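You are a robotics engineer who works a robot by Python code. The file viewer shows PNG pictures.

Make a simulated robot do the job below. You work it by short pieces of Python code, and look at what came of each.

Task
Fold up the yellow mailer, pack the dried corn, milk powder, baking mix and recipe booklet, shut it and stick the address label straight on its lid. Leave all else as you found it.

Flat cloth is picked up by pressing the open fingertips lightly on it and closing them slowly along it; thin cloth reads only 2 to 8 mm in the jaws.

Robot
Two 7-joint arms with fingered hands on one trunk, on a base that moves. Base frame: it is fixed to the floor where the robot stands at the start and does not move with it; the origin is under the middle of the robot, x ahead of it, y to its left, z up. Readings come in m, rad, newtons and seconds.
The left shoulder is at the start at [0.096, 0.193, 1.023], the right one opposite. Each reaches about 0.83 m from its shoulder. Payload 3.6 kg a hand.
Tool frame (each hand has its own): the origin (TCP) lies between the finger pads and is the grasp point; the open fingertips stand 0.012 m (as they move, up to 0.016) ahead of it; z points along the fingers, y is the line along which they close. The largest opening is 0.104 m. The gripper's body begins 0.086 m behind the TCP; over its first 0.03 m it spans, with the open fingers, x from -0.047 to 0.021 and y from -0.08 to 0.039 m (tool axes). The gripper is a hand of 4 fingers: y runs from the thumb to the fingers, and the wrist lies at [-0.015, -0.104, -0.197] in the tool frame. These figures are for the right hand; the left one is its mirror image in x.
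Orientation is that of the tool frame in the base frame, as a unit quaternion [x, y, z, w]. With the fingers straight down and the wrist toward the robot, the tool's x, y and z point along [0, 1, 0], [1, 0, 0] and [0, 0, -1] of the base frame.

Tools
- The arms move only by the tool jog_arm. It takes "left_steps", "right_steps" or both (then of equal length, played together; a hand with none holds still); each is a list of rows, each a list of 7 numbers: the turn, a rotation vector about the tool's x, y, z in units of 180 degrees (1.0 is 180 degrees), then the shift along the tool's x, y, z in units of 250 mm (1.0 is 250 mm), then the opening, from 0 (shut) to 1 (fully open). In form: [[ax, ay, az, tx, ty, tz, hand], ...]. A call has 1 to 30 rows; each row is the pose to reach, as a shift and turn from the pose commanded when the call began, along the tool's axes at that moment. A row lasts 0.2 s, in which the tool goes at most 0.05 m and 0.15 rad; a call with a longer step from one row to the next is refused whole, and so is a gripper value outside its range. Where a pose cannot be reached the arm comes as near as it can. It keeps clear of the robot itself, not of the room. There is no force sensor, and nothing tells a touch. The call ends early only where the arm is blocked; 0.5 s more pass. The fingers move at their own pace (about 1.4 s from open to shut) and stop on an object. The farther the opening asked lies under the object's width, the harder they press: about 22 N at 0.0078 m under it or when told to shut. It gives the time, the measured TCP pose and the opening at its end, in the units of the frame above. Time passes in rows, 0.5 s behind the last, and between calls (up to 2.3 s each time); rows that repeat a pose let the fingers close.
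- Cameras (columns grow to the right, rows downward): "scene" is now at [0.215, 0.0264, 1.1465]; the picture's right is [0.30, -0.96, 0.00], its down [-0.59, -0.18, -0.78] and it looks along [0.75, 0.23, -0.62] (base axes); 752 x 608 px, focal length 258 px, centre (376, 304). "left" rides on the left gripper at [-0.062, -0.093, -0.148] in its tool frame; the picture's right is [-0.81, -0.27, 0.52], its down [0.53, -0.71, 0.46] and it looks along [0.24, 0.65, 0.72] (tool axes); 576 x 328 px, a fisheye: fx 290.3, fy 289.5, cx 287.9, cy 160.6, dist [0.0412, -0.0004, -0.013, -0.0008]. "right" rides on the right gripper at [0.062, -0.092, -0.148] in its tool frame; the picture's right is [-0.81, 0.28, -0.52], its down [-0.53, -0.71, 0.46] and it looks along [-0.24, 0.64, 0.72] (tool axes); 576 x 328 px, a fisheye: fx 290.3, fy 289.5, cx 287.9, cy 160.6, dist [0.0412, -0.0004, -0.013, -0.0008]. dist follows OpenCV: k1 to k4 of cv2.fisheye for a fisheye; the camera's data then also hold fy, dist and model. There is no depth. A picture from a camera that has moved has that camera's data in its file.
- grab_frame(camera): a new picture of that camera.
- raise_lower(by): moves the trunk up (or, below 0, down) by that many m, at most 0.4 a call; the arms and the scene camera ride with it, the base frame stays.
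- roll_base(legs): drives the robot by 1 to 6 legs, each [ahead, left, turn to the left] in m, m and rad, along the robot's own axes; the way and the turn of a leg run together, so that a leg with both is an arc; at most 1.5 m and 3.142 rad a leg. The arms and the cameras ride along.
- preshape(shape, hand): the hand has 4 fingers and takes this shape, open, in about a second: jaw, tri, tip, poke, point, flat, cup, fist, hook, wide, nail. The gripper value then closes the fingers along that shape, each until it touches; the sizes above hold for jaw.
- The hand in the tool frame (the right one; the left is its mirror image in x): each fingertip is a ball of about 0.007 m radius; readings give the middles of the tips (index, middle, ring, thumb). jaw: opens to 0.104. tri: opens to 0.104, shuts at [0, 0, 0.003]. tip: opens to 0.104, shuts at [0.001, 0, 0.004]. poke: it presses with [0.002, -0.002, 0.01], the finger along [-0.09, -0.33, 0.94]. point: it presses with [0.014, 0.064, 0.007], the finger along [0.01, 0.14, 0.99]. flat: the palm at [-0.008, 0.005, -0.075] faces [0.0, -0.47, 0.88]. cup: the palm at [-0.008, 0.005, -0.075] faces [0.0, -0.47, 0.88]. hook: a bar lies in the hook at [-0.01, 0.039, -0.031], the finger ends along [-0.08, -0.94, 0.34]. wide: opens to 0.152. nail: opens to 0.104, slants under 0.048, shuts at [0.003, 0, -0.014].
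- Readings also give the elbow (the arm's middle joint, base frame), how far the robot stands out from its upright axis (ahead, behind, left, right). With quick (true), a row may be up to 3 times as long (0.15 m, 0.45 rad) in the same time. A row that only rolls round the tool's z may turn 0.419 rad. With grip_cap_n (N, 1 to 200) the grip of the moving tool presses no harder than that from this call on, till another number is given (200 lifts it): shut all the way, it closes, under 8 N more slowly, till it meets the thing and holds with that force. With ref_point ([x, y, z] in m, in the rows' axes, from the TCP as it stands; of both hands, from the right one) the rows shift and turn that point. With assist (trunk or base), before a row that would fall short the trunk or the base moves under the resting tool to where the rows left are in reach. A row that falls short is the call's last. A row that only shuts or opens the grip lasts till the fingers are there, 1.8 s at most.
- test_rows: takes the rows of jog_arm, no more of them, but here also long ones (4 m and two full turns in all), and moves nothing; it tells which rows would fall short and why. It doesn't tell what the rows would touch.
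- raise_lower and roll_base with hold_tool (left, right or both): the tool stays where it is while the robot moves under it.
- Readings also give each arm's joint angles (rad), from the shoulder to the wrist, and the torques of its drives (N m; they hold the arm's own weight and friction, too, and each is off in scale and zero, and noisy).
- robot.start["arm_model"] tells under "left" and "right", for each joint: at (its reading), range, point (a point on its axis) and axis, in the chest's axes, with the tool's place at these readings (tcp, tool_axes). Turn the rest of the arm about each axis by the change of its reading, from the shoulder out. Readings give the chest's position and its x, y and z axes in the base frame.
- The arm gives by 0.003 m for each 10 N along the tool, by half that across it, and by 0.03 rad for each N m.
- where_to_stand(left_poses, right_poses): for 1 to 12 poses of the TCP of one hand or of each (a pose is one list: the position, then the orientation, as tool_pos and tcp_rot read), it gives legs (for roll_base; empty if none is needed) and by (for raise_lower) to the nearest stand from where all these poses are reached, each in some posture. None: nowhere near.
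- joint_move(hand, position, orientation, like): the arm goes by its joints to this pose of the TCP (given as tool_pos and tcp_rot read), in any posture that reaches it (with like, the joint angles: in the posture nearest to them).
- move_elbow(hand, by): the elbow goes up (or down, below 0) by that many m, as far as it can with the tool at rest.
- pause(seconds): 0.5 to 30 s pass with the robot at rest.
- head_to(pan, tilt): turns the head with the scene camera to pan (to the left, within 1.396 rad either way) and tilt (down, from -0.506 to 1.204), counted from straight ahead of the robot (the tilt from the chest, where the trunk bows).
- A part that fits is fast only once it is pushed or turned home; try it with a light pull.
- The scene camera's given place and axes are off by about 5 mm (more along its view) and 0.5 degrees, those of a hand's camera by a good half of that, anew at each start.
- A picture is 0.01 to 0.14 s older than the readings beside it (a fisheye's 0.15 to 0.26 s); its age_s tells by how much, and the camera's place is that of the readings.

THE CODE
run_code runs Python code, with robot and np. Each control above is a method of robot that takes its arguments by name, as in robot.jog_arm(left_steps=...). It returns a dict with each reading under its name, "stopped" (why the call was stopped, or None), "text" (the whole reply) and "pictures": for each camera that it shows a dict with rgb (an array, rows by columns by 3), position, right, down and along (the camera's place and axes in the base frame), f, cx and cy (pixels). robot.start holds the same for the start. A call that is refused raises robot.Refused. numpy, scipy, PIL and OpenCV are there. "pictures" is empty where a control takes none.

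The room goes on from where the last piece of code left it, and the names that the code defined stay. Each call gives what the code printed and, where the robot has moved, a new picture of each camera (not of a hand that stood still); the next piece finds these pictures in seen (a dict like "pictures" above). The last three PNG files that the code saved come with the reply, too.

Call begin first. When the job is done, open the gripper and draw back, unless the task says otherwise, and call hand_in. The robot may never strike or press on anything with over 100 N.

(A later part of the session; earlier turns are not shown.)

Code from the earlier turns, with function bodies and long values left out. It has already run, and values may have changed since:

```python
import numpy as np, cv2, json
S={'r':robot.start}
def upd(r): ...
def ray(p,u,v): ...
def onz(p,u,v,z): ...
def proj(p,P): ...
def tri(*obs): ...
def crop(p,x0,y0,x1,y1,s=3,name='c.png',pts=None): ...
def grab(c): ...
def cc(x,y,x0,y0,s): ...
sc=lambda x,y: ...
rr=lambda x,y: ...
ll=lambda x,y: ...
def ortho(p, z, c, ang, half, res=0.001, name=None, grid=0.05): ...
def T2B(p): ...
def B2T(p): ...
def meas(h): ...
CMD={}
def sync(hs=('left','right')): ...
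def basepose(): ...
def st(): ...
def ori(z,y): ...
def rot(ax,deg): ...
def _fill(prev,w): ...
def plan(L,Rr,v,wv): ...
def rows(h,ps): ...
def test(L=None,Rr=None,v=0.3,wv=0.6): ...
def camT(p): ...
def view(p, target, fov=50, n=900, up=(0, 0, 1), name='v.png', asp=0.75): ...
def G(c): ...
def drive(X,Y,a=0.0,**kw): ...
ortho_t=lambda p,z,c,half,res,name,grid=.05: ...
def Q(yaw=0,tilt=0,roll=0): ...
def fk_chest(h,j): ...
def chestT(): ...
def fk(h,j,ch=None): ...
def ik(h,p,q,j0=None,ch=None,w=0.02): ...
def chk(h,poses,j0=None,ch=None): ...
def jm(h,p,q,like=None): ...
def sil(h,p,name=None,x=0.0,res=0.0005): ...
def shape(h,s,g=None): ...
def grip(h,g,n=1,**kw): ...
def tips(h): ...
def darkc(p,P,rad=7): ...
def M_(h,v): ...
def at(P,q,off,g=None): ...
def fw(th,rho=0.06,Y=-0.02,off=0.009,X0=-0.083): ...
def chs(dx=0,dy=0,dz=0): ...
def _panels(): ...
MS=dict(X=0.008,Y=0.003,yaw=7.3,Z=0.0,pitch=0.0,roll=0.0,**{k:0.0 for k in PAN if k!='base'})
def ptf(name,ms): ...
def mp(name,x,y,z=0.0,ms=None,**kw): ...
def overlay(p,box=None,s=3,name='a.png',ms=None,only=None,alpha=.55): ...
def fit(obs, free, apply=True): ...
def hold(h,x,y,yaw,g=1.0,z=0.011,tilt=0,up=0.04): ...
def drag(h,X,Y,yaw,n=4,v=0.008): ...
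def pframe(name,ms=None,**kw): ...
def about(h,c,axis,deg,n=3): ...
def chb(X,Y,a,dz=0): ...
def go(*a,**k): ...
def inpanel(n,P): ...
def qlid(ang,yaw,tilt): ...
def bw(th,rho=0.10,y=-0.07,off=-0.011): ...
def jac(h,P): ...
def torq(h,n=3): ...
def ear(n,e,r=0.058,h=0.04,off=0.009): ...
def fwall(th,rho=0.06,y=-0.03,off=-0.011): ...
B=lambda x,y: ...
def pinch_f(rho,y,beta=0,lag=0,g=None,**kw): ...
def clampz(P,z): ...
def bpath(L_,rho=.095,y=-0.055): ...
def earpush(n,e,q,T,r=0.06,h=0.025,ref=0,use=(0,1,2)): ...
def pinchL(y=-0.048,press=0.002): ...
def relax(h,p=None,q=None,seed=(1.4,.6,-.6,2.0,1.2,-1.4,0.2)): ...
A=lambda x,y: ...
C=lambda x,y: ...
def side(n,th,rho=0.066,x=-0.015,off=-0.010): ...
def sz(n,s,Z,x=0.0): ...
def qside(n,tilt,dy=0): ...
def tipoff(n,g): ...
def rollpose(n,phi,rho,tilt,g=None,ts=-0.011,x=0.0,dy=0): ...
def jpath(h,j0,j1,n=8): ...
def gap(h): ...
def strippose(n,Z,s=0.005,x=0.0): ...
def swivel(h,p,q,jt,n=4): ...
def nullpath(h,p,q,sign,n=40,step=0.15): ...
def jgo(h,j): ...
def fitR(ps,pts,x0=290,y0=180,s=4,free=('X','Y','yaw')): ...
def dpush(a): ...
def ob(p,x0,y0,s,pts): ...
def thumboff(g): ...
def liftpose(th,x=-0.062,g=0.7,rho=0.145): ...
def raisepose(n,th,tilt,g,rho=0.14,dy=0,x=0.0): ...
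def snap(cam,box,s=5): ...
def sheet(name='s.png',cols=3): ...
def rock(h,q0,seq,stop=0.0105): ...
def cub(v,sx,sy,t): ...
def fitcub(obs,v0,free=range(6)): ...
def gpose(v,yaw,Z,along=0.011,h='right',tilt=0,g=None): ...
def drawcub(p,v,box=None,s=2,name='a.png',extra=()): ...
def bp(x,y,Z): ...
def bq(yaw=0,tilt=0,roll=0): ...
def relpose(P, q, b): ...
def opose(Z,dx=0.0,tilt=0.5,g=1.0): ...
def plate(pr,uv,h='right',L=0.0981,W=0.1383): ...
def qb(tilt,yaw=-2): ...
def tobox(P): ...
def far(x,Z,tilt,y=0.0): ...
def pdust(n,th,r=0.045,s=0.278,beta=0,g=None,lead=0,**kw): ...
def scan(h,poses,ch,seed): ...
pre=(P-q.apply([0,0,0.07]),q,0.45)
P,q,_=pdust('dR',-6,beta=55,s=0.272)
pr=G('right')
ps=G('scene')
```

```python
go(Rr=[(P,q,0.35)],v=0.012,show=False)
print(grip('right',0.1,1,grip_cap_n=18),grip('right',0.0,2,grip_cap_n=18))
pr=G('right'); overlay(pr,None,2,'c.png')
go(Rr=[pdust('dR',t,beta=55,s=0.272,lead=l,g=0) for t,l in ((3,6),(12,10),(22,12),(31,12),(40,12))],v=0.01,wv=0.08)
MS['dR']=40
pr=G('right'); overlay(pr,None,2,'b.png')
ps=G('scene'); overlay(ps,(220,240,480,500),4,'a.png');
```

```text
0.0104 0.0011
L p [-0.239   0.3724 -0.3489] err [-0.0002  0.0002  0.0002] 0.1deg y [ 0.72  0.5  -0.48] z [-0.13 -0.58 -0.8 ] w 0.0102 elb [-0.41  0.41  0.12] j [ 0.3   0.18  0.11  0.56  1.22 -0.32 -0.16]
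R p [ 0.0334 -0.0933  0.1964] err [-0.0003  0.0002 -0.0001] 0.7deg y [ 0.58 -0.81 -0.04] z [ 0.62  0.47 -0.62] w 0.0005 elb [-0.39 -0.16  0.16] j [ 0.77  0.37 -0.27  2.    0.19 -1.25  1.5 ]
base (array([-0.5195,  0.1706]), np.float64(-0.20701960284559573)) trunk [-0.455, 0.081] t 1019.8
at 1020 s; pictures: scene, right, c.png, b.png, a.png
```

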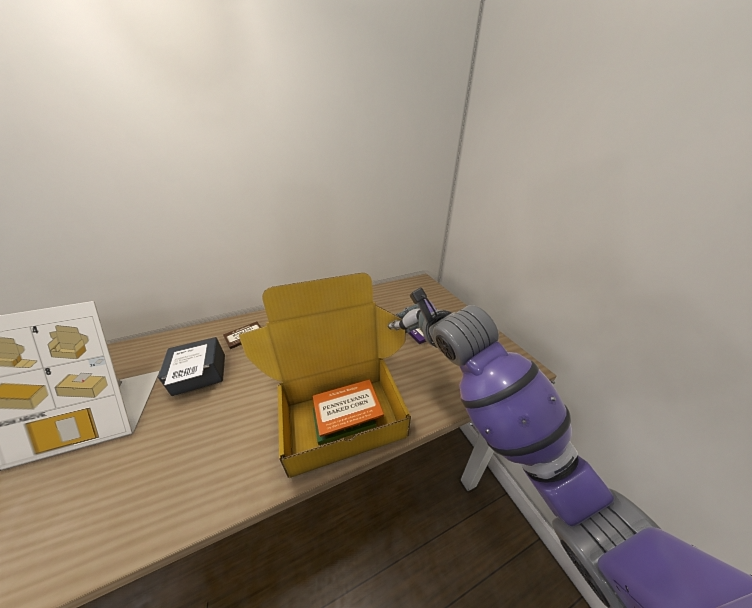

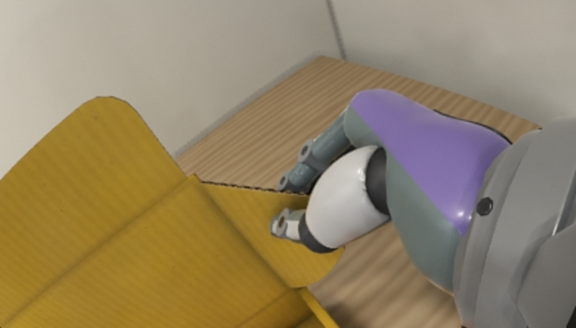

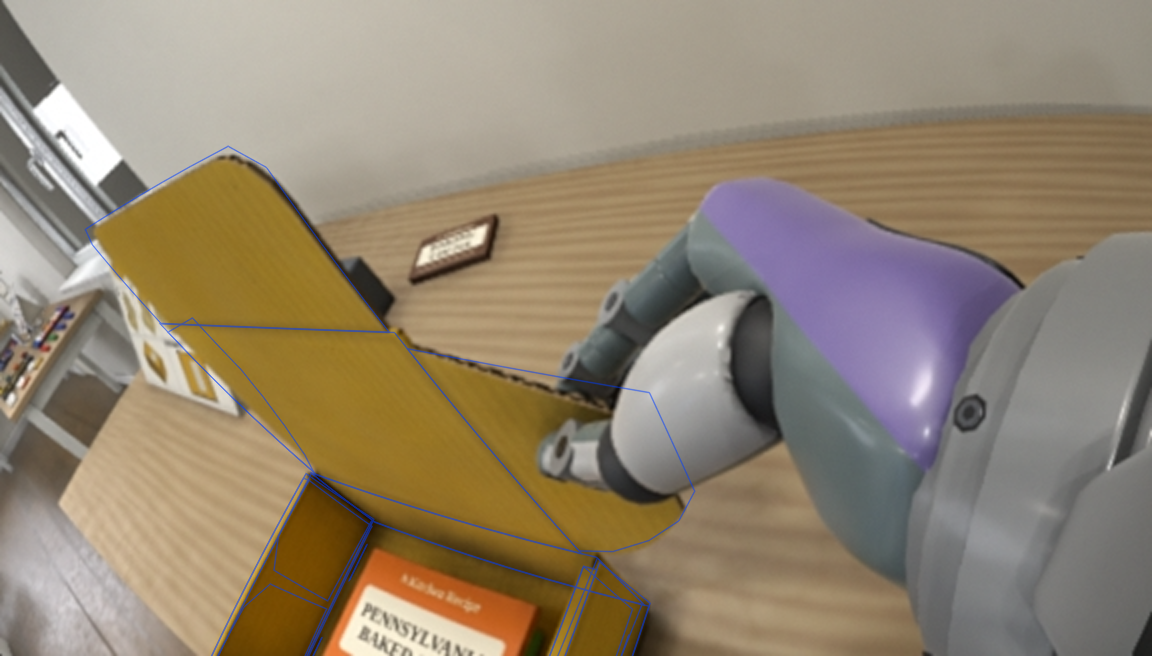

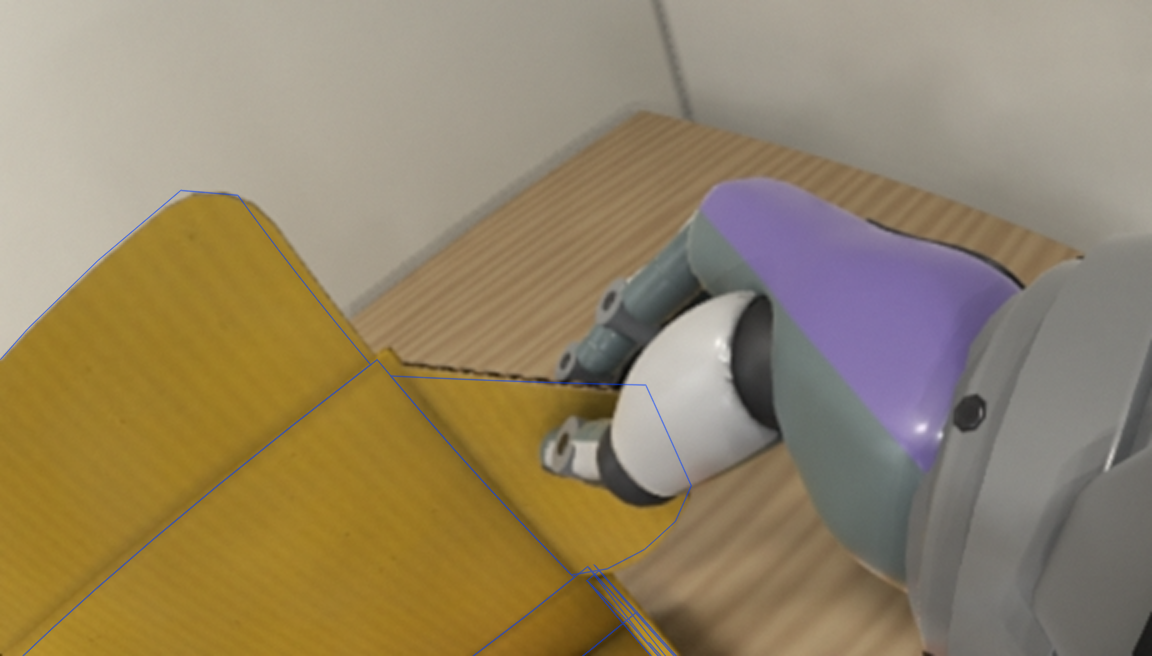

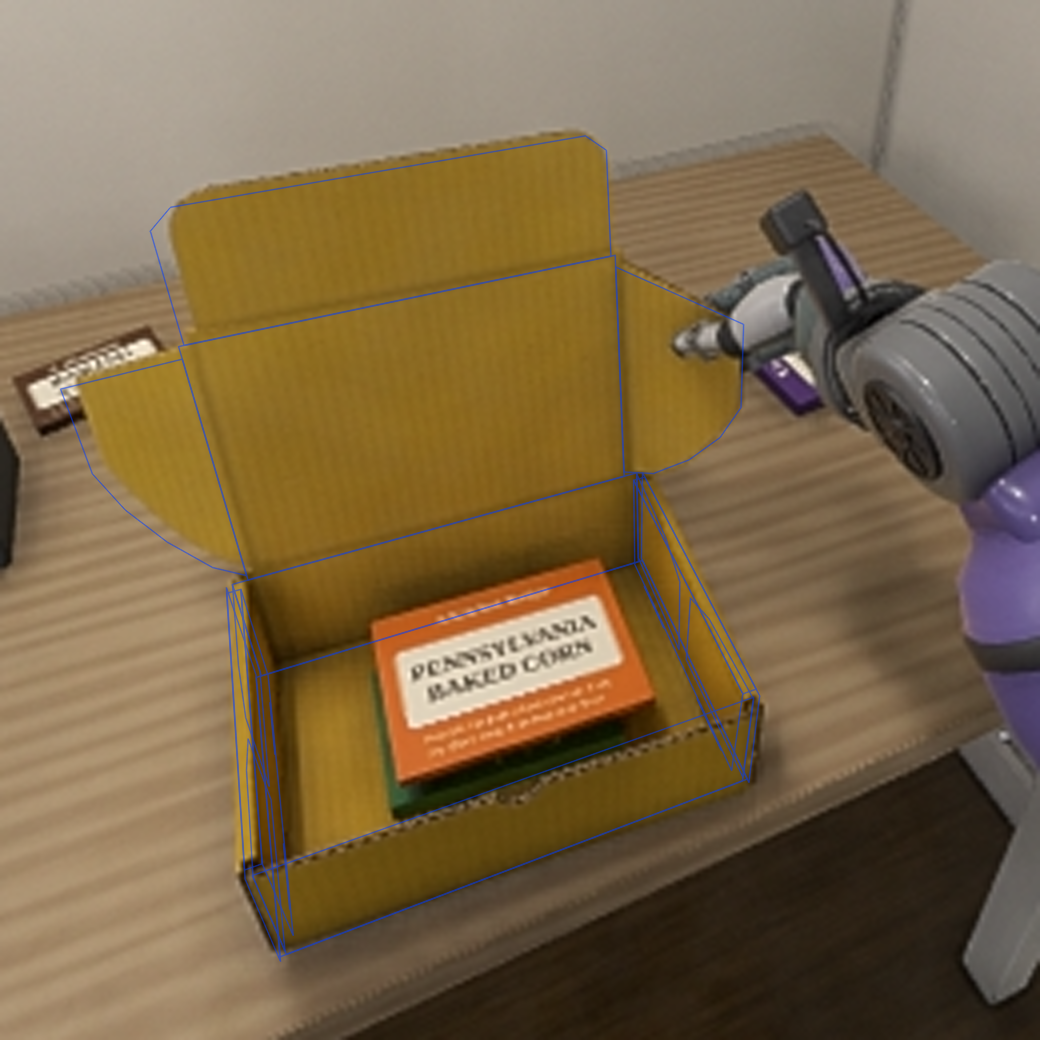

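```python
go(Rr=[pdust('dR',t,beta=55,s=0.272,lead=l,g=0) for t,l in ((48,10),(57,8),(66,8),(75,8))],v=0.008,wv=0.06)
MS['dR']=75
pr=G('right'); overlay(pr,None,2,'b.png')
ps=G('scene'); overlay(ps,(220,240,480,500),4,'a.png');
```

```text
L p [-0.2391  0.3724 -0.349 ] err [-0.0003  0.0003  0.0001] 0.1deg y [ 0.72  0.5  -0.48] z [-0.13 -0.58 -0.8 ] w 0.0102 elb [-0.41  0.41  0.12] j [ 0.31  0.18  0.11  0.55  1.23 -0.32 -0.18]
R p [ 0.0188 -0.0696  0.1971] err [-0.0016  0.0004 -0.0006] 0.5deg y [ 0.08 -1.   -0.01] z [ 0.77  0.07 -0.64] w 0.0009 elb [-0.36 -0.1   0.16] j [ 0.84  0.18 -0.57  1.98 -0.48 -1.68  1.98]
base (array([-0.5195,  0.1706]), np.float64(-0.20701960284559573)) trunk [-0.455, 0.081] t 1022.5
at 1023 s; pictures: scene, right, b.png, a.png
```

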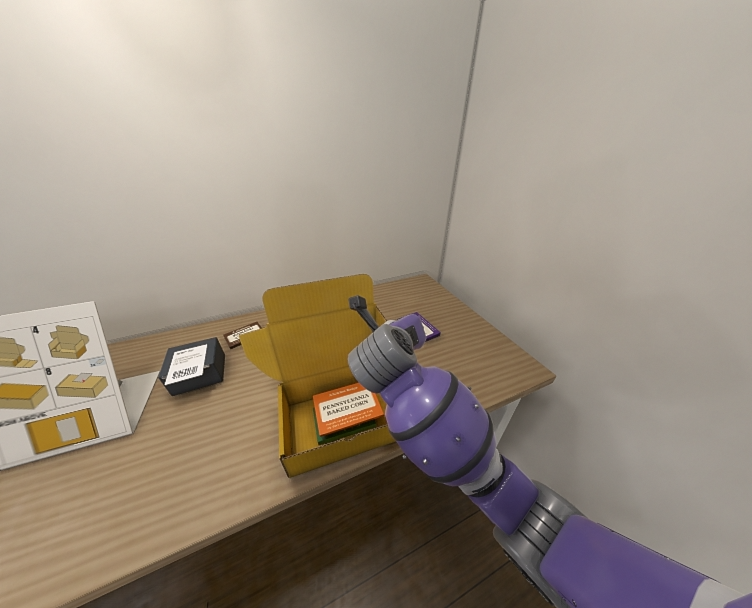

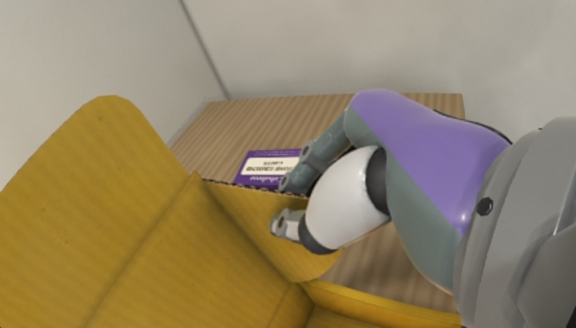

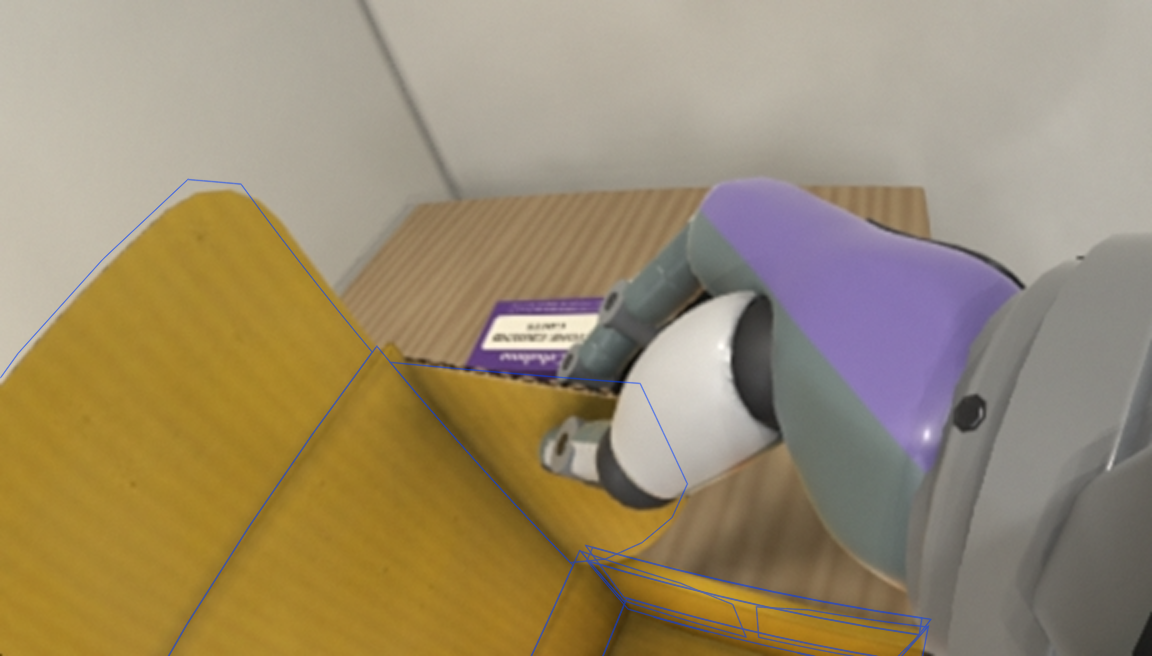

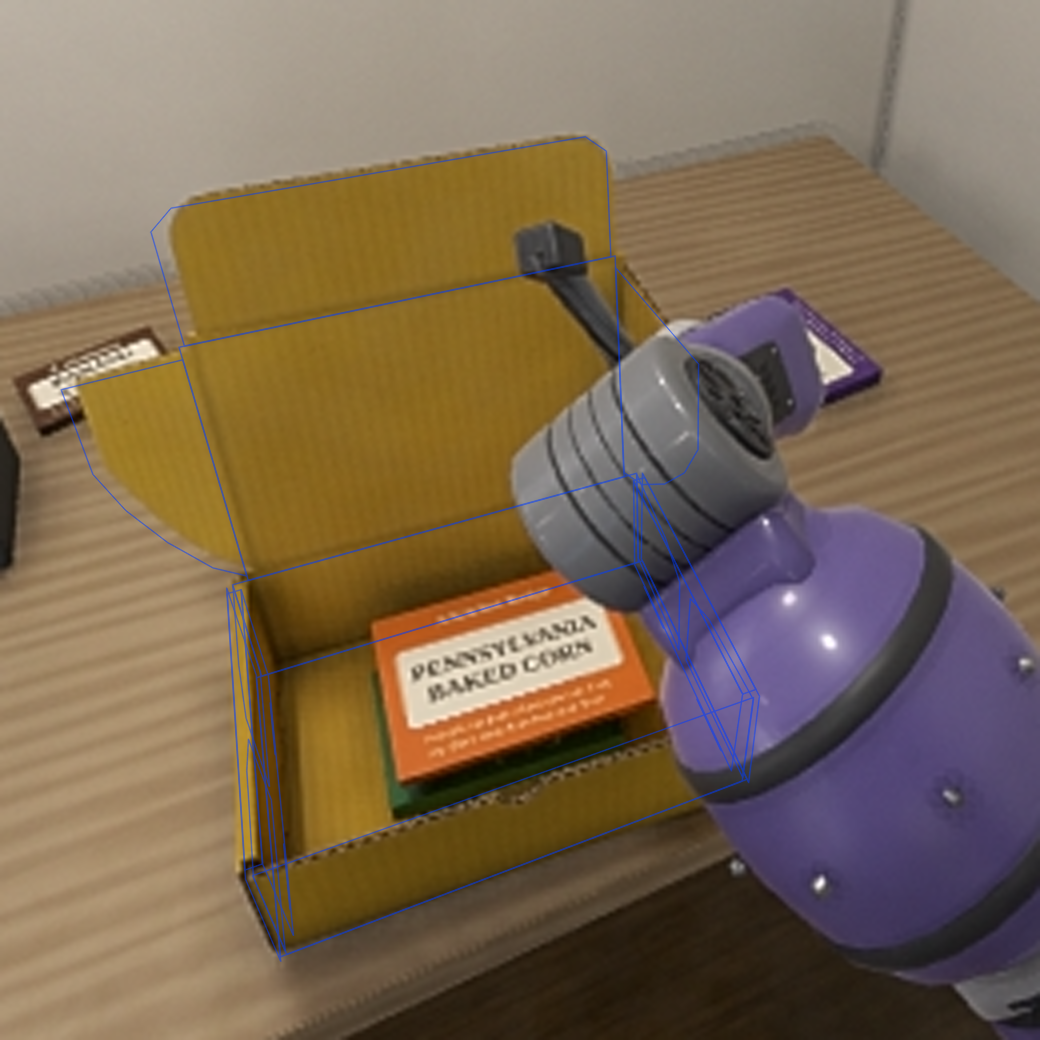

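```python
W_=[pdust('dR',t,beta=55,s=0.272,lead=6,g=0) for t in (85,95,105,112,120)]
test(Rr=W_)
j=S['r']['right_joint angles']
for b in [(-0.52,0.17,-12),(-0.48,0.28,-25),(-0.42,0.33,-35),(-0.45,0.35,-30)]:
    o=scan('right',[CMD['right']]+W_,chb(*b),j)
    print(b,' '.join('%.3f/%.2f'%(x[0],x[2]) for x in o),o[-1][3].round(2),o[-1][4].round(2))
P,q,_=W_[-1]
for n,o in dict(cam=[0.062,-0.092,-0.148],wr=[-0.015,-0.104,-0.197],thb=[0,-0.05,-0.07],th=[0,-0.008,0.003]).items(): print(n,tobox(P+q.apply(o)).round(3))
```

```text
every row is in reach
right fingertips at the last pose, as now bent (base frame): [[0.757, -0.014, 1.002], [0.748, -0.016, 0.989], [0.734, -0.018, 0.978], [0.752, -0.003, 0.998]]
(-0.52, 0.17, -12) 0.000/0.32 0.000/0.22 0.000/0.11 0.000/0.02 0.000/0.01 0.000/0.01 [ 1.06 -0.36 -0.47  1.23 -1.15 -2.    2.4 ] [-0.29  0.05  0.22]
(-0.48, 0.28, -25) 0.000/0.51 0.000/0.40 0.000/0.28 0.000/0.17 0.000/0.10 0.000/0.03 [ 1.08 -0.2  -0.68  1.37 -0.89 -1.98  2.35] [-0.29  0.07  0.21]
(-0.42, 0.33, -35) 0.000/0.53 0.000/0.47 0.000/0.34 0.000/0.22 0.000/0.15 0.000/0.07 [ 1.   -0.17 -0.75  1.54 -0.86 -1.93  2.25] [-0.29  0.09  0.19]
(-0.45, 0.35, -30) 0.000/0.60 0.000/0.51 0.000/0.38 0.000/0.26 0.000/0.19 0.000/0.11 [ 1.05 -0.11 -0.66  1.47 -0.82 -1.9   2.27] [-0.3  0.1  0.2]
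cam [0.051 0.034 0.334]
wr [-0.012  0.093  0.304]
thb [ 0.041 -0.017  0.239]
th [ 0.061 -0.086  0.195]
at 1023 s; pictures: scene
```

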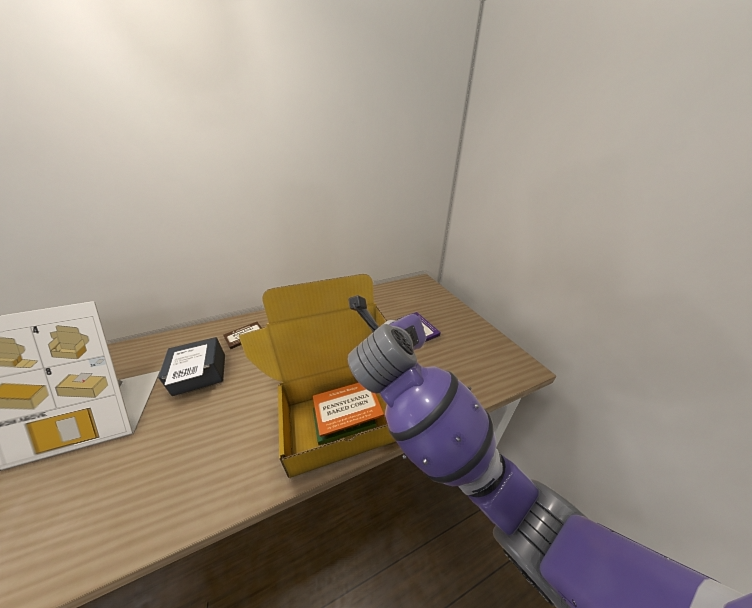

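```python
go(Rr=[pdust('dR',t,beta=55,s=0.272,lead=6,g=0) for t in (85,95,105,112)],v=0.008,wv=0.06)
MS['dR']=112
pr=G('right'); overlay(pr,None,2,'a.png')
upd(robot.pause(seconds=4))
go(Rr=[pdust('dR',t,beta=55,s=0.272,lead=l,g=0) for t,l in ((104,4),(96,2),(88,0))],v=0.008,wv=0.06,show=False)
grip('right',0.4)
MS['dR']=88
pr=G('right'); overlay(pr,None,2,'b.png'); st()
```

```text
L p [-0.239   0.3722 -0.349 ] err [-0.0002  0.0001  0.0001] 0.1deg y [ 0.72  0.5  -0.48] z [-0.13 -0.58 -0.8 ] w 0.0102 elb [-0.41  0.4   0.12] j [ 0.31  0.18  0.12  0.54  1.23 -0.32 -0.18]
R p [ 0.0222 -0.041   0.1965] err [-0.0014  0.0007 -0.0011] 0.3deg y [-0.51 -0.86  0.04] z [ 0.65 -0.41 -0.63] w 0.0009 elb [-0.3   0.01  0.2 ] j [ 1.02 -0.21 -0.61  1.45 -0.99 -2.01  2.3 ]
base (array([-0.5195,  0.1706]), np.float64(-0.20701960284559573)) trunk [-0.455, 0.081] t 1025.4
L p [-0.239   0.3724 -0.349 ] err [-0.0002  0.0003  0.0001] 0.1deg y [ 0.72  0.5  -0.48] z [-0.13 -0.58 -0.8 ] w 0.0102 elb [-0.41  0.4   0.12] j [ 0.31  0.18  0.12  0.54  1.23 -0.32 -0.18]
R p [ 0.0172 -0.0602  0.1981] err [-0.0022 -0.0004  0.0003] 0.3deg y [-0.01 -1.   -0.01] z [ 0.77 -0.01 -0.64] w 0.0407 elb [-0.35 -0.09  0.16] j [ 0.89  0.15 -0.64  1.93 -0.55 -1.78  2.06]
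base (array([-0.5195,  0.1706]), np.float64(-0.20701960284559573)) trunk [-0.455, 0.081] t 1033.8
at 1034 s; pictures: scene, right, a.png, b.png
```

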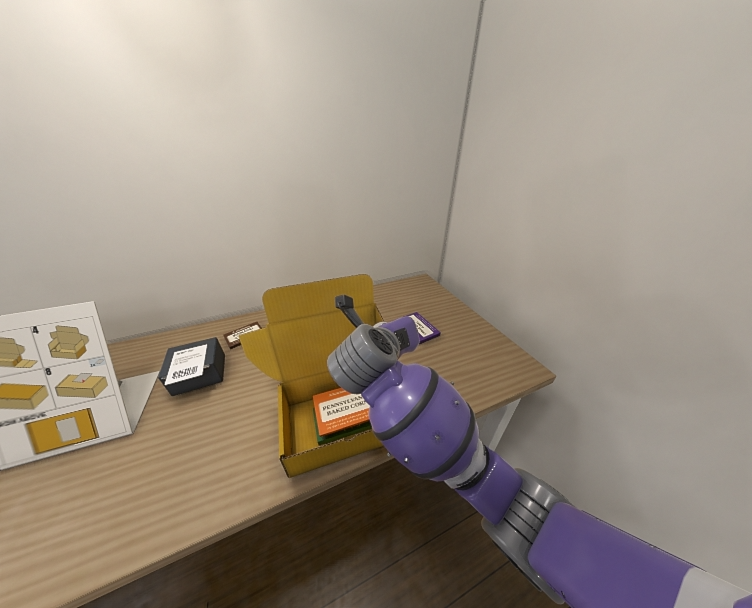

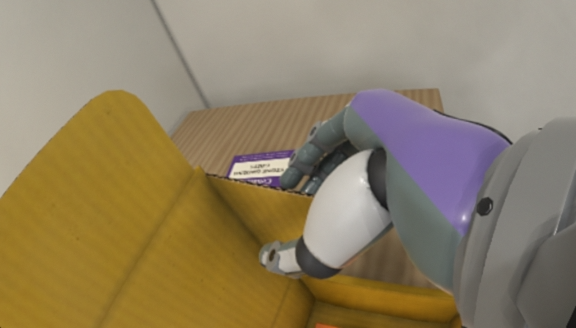

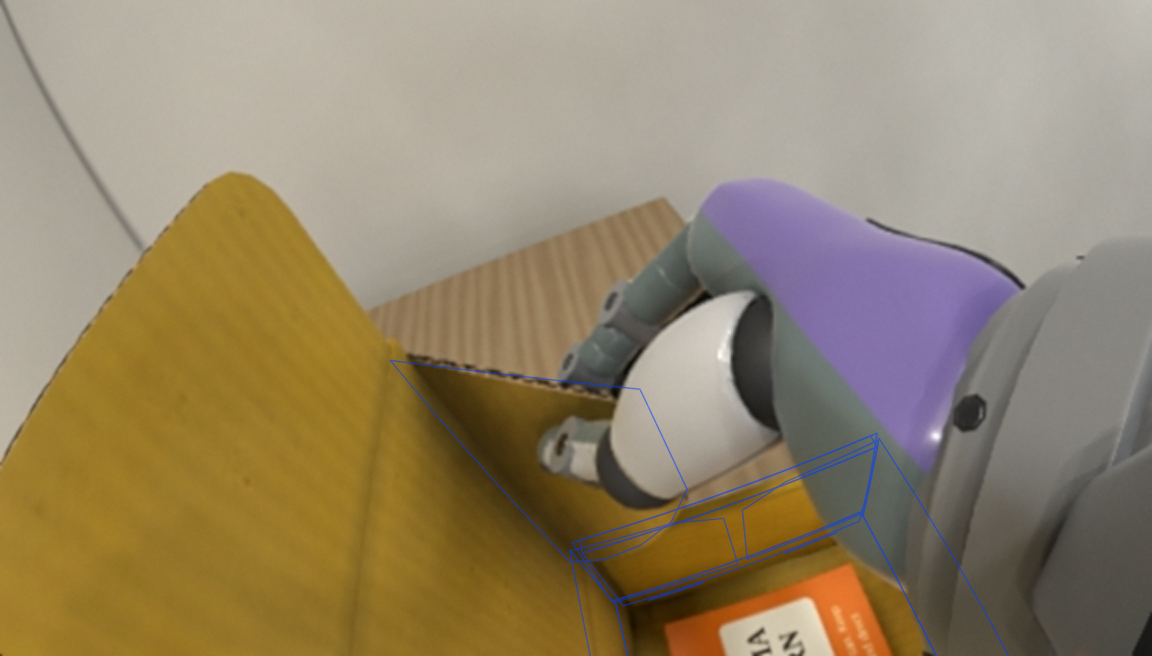

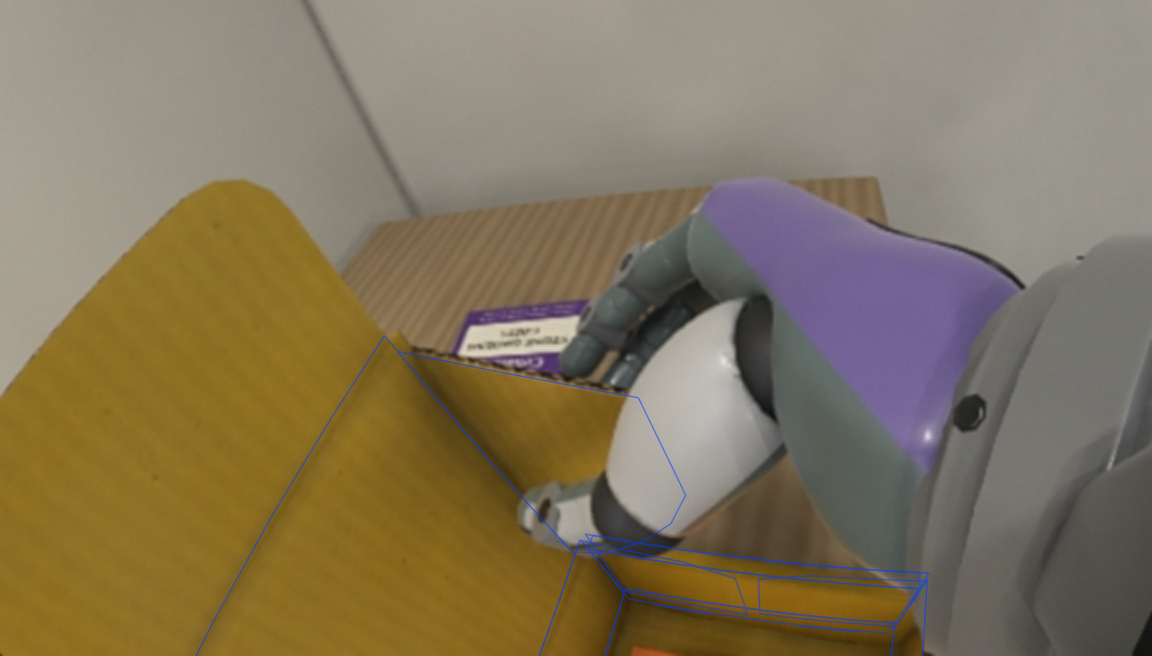

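```python
P,q,g=CMD['right']
go(Rr=[(P-q.apply([0,0,0.08]),q,0.4)],v=0.015,show=False)
pr=G('right')
go(Rr=[(bp(-0.06,-0.22,0.22),bq(10,40),0.4)],v=0.025,wv=0.15)
pr2=G('right'); crop(pr2,0,0,576,328,2.5,'b.png')
ps=G('scene'); crop(ps,220,240,480,500,4,'a.png');crop(pr,0,0,576,328,2.5,'c.png')
```

```text
L p [-0.239   0.3724 -0.3491] err [-0.0002  0.0003  0.    ] 0.1deg y [ 0.72  0.5  -0.48] z [-0.13 -0.58 -0.8 ] w 0.0102 elb [-0.41  0.41  0.12] j [ 0.32  0.18  0.12  0.52  1.25 -0.32 -0.21]
R p [-0.0958 -0.1589  0.2198] err [-0.0011  0.0004 -0.0002] 0.3deg y [0.76 0.1  0.65] z [ 0.64  0.08 -0.76] w 0.0412 elb [-0.55 -0.33  0.36] j [ 0.28  1.4  -0.29  2.31 -0.23 -0.45  1.49]
base (array([-0.5195,  0.1706]), np.float64(-0.20701960284559573)) trunk [-0.455, 0.081] t 1039.2
at 1039 s; pictures: scene, right, b.png, a.png, c.png
```

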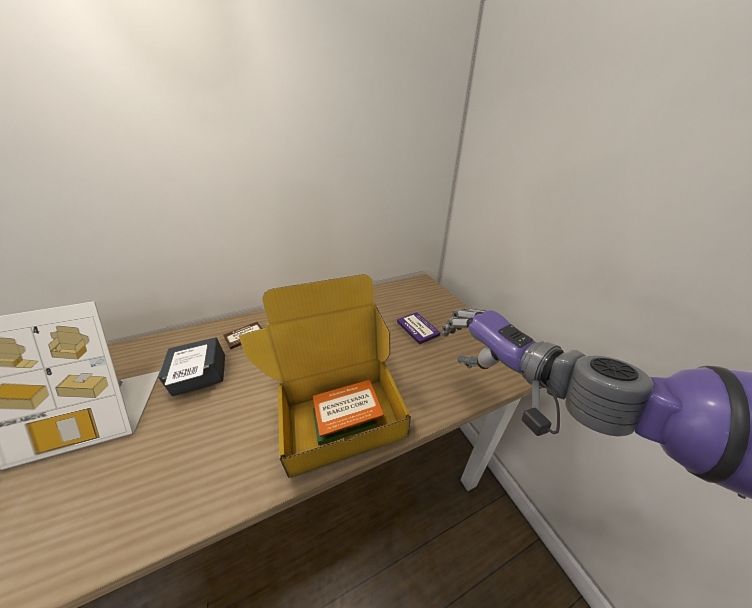

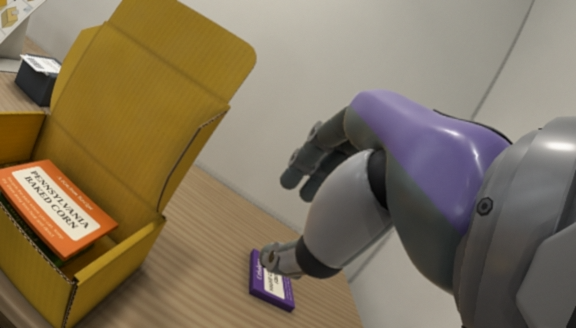

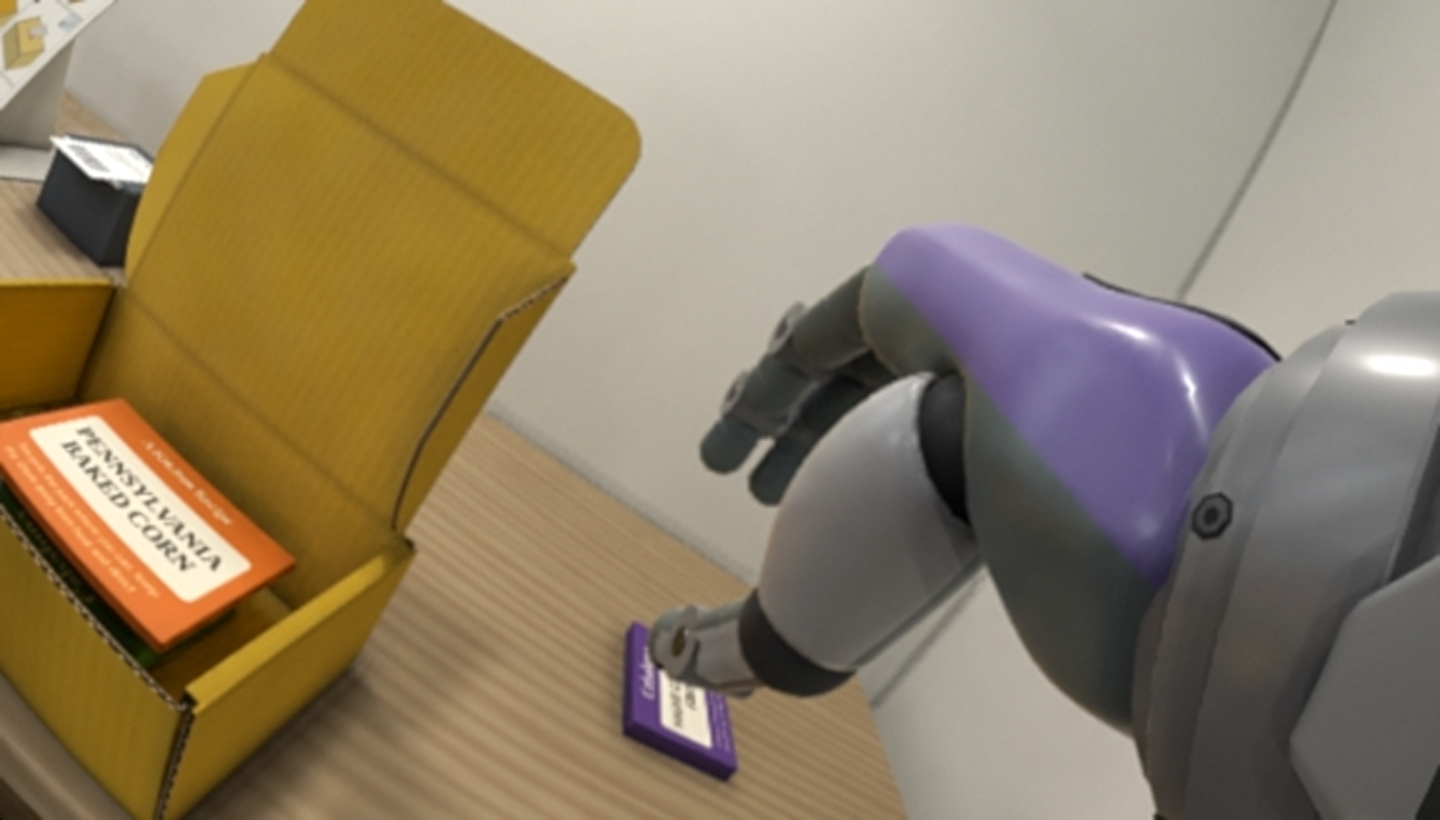

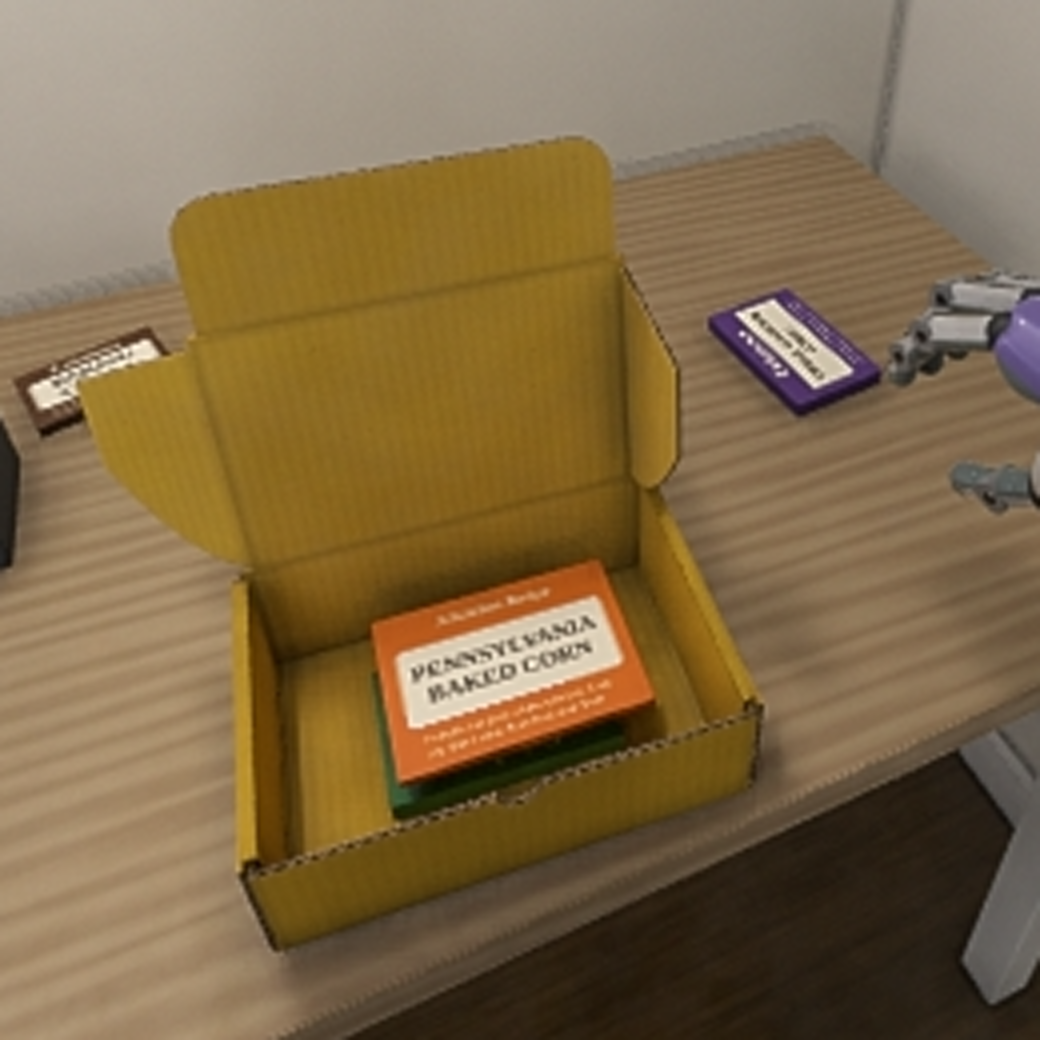

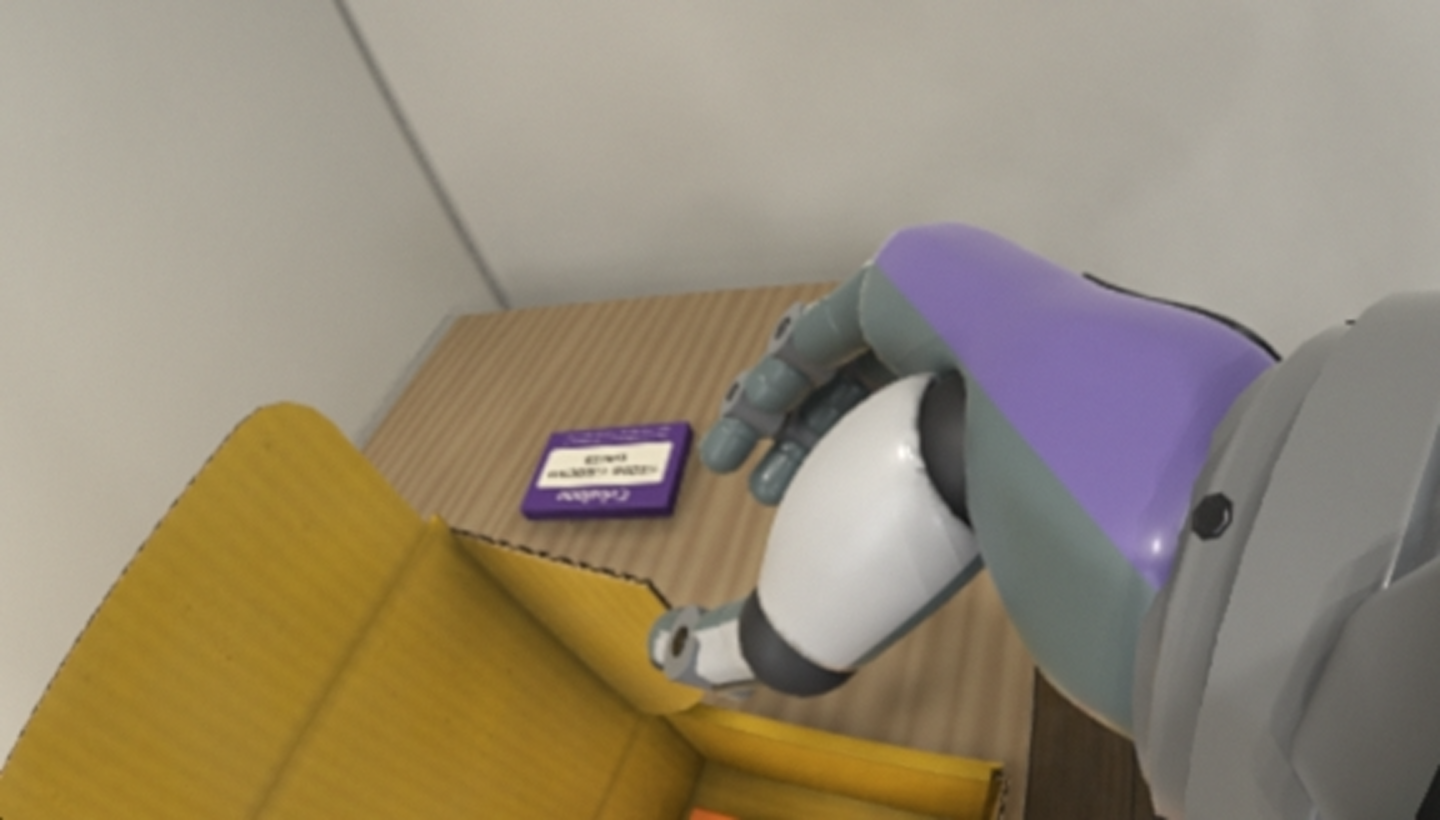

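```python
obs=ob(ps,220,240,4,[(281,951,'base',-0.08,0.124),(752,783,'base',-0.08,-0.124),(188,340,'lid',0.3205,0.1135),(622,256,'lid',0.3205,-0.1135),(80,381,'dL',0.289,0.187),(679,368,'dR',0.289,-0.187),(243,878,'f',-0.1612,0.122),(761,703,'f',-0.1612,-0.122)])
obs+=ob(pr2,0,0,2.5,[(264,52,'lid',0.3205,0.1135),(575,264,'lid',0.3205,-0.1135),(205,75,'dL',0.289,0.187),(499,319,'dR',0.289,-0.187),(186,706,'f',-0.1612,-0.122)])
obs+=ob(pr,0,0,2.5,[(436,516,'lid',0.3205,-0.1135),(648,582,'dR',0.289,-0.187)])
fit(obs,['X','Y','yaw','lid','dL','dR','f'])
```

```text
{'X': -0.0233, 'Y': 0.0556, 'yaw': -4.4862, 'lid': -3.1673, 'dL': -31.4403, 'dR': 86.9545, 'f': 87.8007} res [-0.1 -1.  -1.4  0.5  0.3 -0.7  0.1 -0.4 -0.1 -1.5 -0.4  0.6  2.  -1.9 -1.3  0.7 -2.4 -2.3 -1.  -0.8  0.1 -1.4 -1.3 -3.4 -0.4  1.1 -1.  -2.5  0.6
 -2.9]
at 1039 s; pictures: none, as the robot has not moved
```

```python
drive(-0.85,0.05,0.0)
jl=np.array([0.5,0.45,-0.1,1.5,0.8,-0.6,0.2]); 
jpath('left',S['r']['left_joint angles'],jl,6)
jr=np.array([0.45,0.4,-0.1,1.9,0.6,-0.8,0.3]); jpath('right',S['r']['right_joint angles'],jr,4)
```

```text
L p [-0.6168  0.3031 -0.3492] err [0. 0. 0.] 0.0deg y [ 0.6   0.64 -0.48] z [-0.01 -0.6  -0.8 ] w 0.0102 elb [-0.79  0.3   0.12] j [ 0.32  0.18  0.12  0.53  1.25 -0.32 -0.21]
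R p [-0.3665 -0.1849  0.2187] err [0. 0. 0.] 0.0deg y [0.72 0.25 0.64] z [ 0.61  0.21 -0.76] w 0.0412 elb [-0.77 -0.45  0.36] j [ 0.28  1.4  -0.29  2.31 -0.23 -0.45  1.49]
base (array([-0.8497,  0.048 ]), np.float64(0.00798039715440424)) trunk [-0.456, 0.08] t 1042.3
0.00 tcp [-0.62  0.3  -0.35] cam [-0.62  0.3  -0.16] elb [-0.79  0.3   0.12] wr [-0.69  0.36 -0.15]
0.17 tcp [-0.54  0.32 -0.31] cam [-0.57  0.32 -0.13] elb [-0.78  0.31  0.12] wr [-0.63  0.38 -0.12]
0.33 tcp [-0.46  0.33 -0.26] cam [-0.52  0.32 -0.08] elb [-0.77  0.33  0.13] wr [-0.58  0.39 -0.08]
0.50 tcp [-0.4   0.33 -0.2 ] cam [-0.48  0.32 -0.03] elb [-0.76  0.34  0.13] wr [-0.53  0.4  -0.03]
0.67 tcp [-0.35  0.32 -0.14] cam [-0.45  0.31  0.02] elb [-0.75  0.35  0.14] wr [-0.49  0.39  0.02]
0.83 tcp [-0.32  0.31 -0.08] cam [-0.43  0.3   0.07] elb [-0.75  0.36  0.14] wr [-0.47  0.38  0.07]
1.00 tcp [-0.29  0.29 -0.01] cam [-0.42  0.28  0.12] elb [-0.74  0.37  0.15] wr [-0.45  0.37  0.12]
0.00 tcp [-0.37 -0.19  0.22] cam [-0.54 -0.18  0.27] elb [-0.77 -0.45  0.36] wr [-0.56 -0.27  0.3 ]
0.25 tcp [-0.34 -0.21  0.2 ] cam [-0.51 -0.18  0.26] elb [-0.78 -0.43  0.29] wr [-0.54 -0.27  0.28]
0.50 tcp [-0.32 -0.21  0.16] cam [-0.48 -0.17  0.24] elb [-0.77 -0.38  0.23] wr [-0.51 -0.26  0.26]
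0.75 tcp [-0.31 -0.18  0.12] cam [-0.46 -0.15  0.22] elb [-0.76 -0.33  0.18] wr [-0.49 -0.24  0.23]
1.00 tcp [-0.31 -0.12  0.09] cam [-0.46 -0.12  0.2 ] elb [-0.75 -0.26  0.14] wr [-0.47 -0.21  0.21]
at 1042 s; pictures: scene, right, left
```

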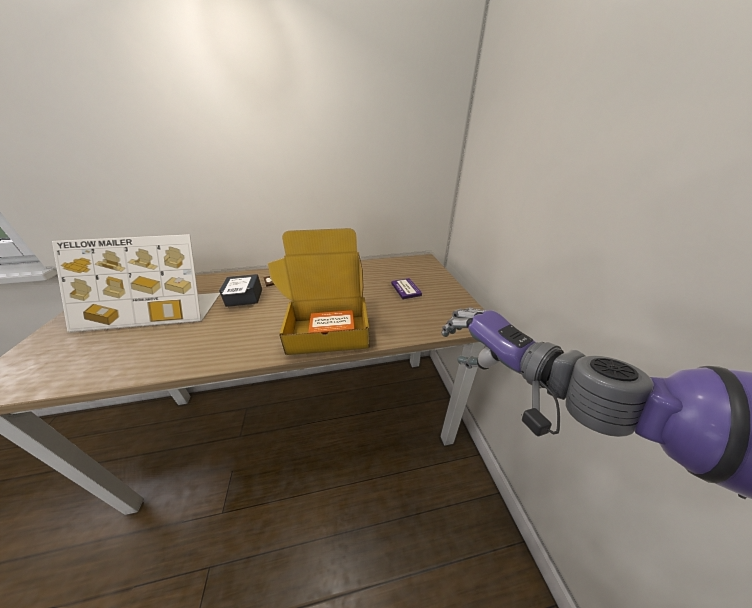

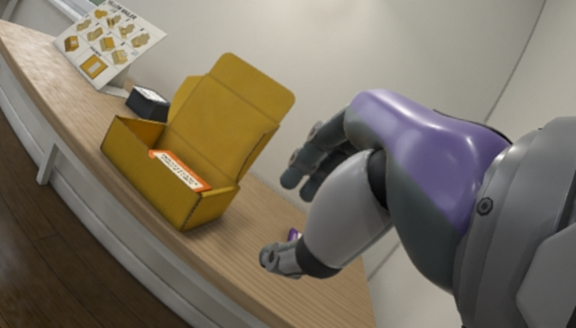

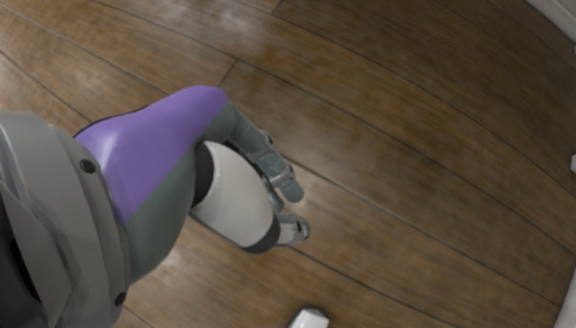

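```python
jl=np.array([0.9,0.5,-0.2,1.85,1.0,-1.2,0.2]); jpath('left',S['r']['left_joint angles'],jl,4)
jr=np.array([0.65,0.55,0.15,1.95,0.5,-0.9,0.5]); jpath('right',S['r']['right_joint angles'],jr,2)
jgo('right',jr)
jgo('left',jl)
```

```text
0.00 tcp [-0.62  0.3  -0.35] cam [-0.62  0.3  -0.16] elb [-0.79  0.3   0.12] wr [-0.69  0.36 -0.15]
0.25 tcp [-0.42  0.29 -0.22] cam [-0.48  0.31 -0.05] elb [-0.75  0.32  0.13] wr [-0.53  0.39 -0.06]
0.50 tcp [-0.3   0.26 -0.06] cam [-0.4   0.3   0.09] elb [-0.71  0.34  0.15] wr [-0.43  0.38  0.07]
0.75 tcp [-0.26  0.21  0.1 ] cam [-0.38  0.26  0.23] elb [-0.67  0.37  0.17] wr [-0.38  0.35  0.22]
1.00 tcp [-0.29  0.17  0.22] cam [-0.42  0.22  0.34] elb [-0.64  0.39  0.2 ] wr [-0.4   0.31  0.35]
0.00 tcp [-0.37 -0.19  0.22] cam [-0.54 -0.18  0.27] elb [-0.77 -0.45  0.36] wr [-0.56 -0.27  0.3 ]
0.50 tcp [-0.28 -0.27  0.27] cam [-0.45 -0.2   0.31] elb [-0.75 -0.4   0.25] wr [-0.5  -0.28  0.33]
1.00 tcp [-0.25 -0.28  0.26] cam [-0.41 -0.22  0.34] elb [-0.7  -0.31  0.18] wr [-0.46 -0.3   0.34]
L p [-0.6169  0.3034 -0.3494] err [-0.      0.0003 -0.0002] 0.1deg y [ 0.6   0.64 -0.48] z [-0.01 -0.6  -0.8 ] w 0.0102 elb [-0.79  0.3   0.12] j [ 0.32  0.18  0.12  0.53  1.24 -0.32 -0.2 ]
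R p [-0.2485 -0.2754  0.2576] err [0. 0. 0.] 0.0deg y [ 0.76 -0.31  0.57] z [ 0.64  0.24 -0.73] w 0.0412 elb [-0.72 -0.41  0.29] j [ 0.71  1.07 -0.3   1.95  0.32 -0.66  1.23]
base (array([-0.8497,  0.048 ]), np.float64(0.00798039715440424)) trunk [-0.456, 0.08] t 1043.6
L p [-0.2893  0.1729  0.221 ] err [0. 0. 0.] 0.0deg y [ 0.91 -0.29  0.31] z [ 0.13 -0.49 -0.86] w 0.0102 elb [-0.64  0.41  0.22] j [ 0.93  0.6  -0.3   1.86  1.04 -1.11  0.27]
R p [-0.2488 -0.2753  0.2576] err [-0.0004  0.0001  0.    ] 0.3deg y [ 0.76 -0.31  0.58] z [ 0.65  0.24 -0.73] w 0.0412 elb [-0.72 -0.41  0.29] j [ 0.71  1.07 -0.3   1.95  0.31 -0.66  1.24]
base (array([-0.8497,  0.048 ]), np.float64(0.00798039715440424)) trunk [-0.456, 0.08] t 1046.1
at 1046 s; pictures: scene, right, left
```

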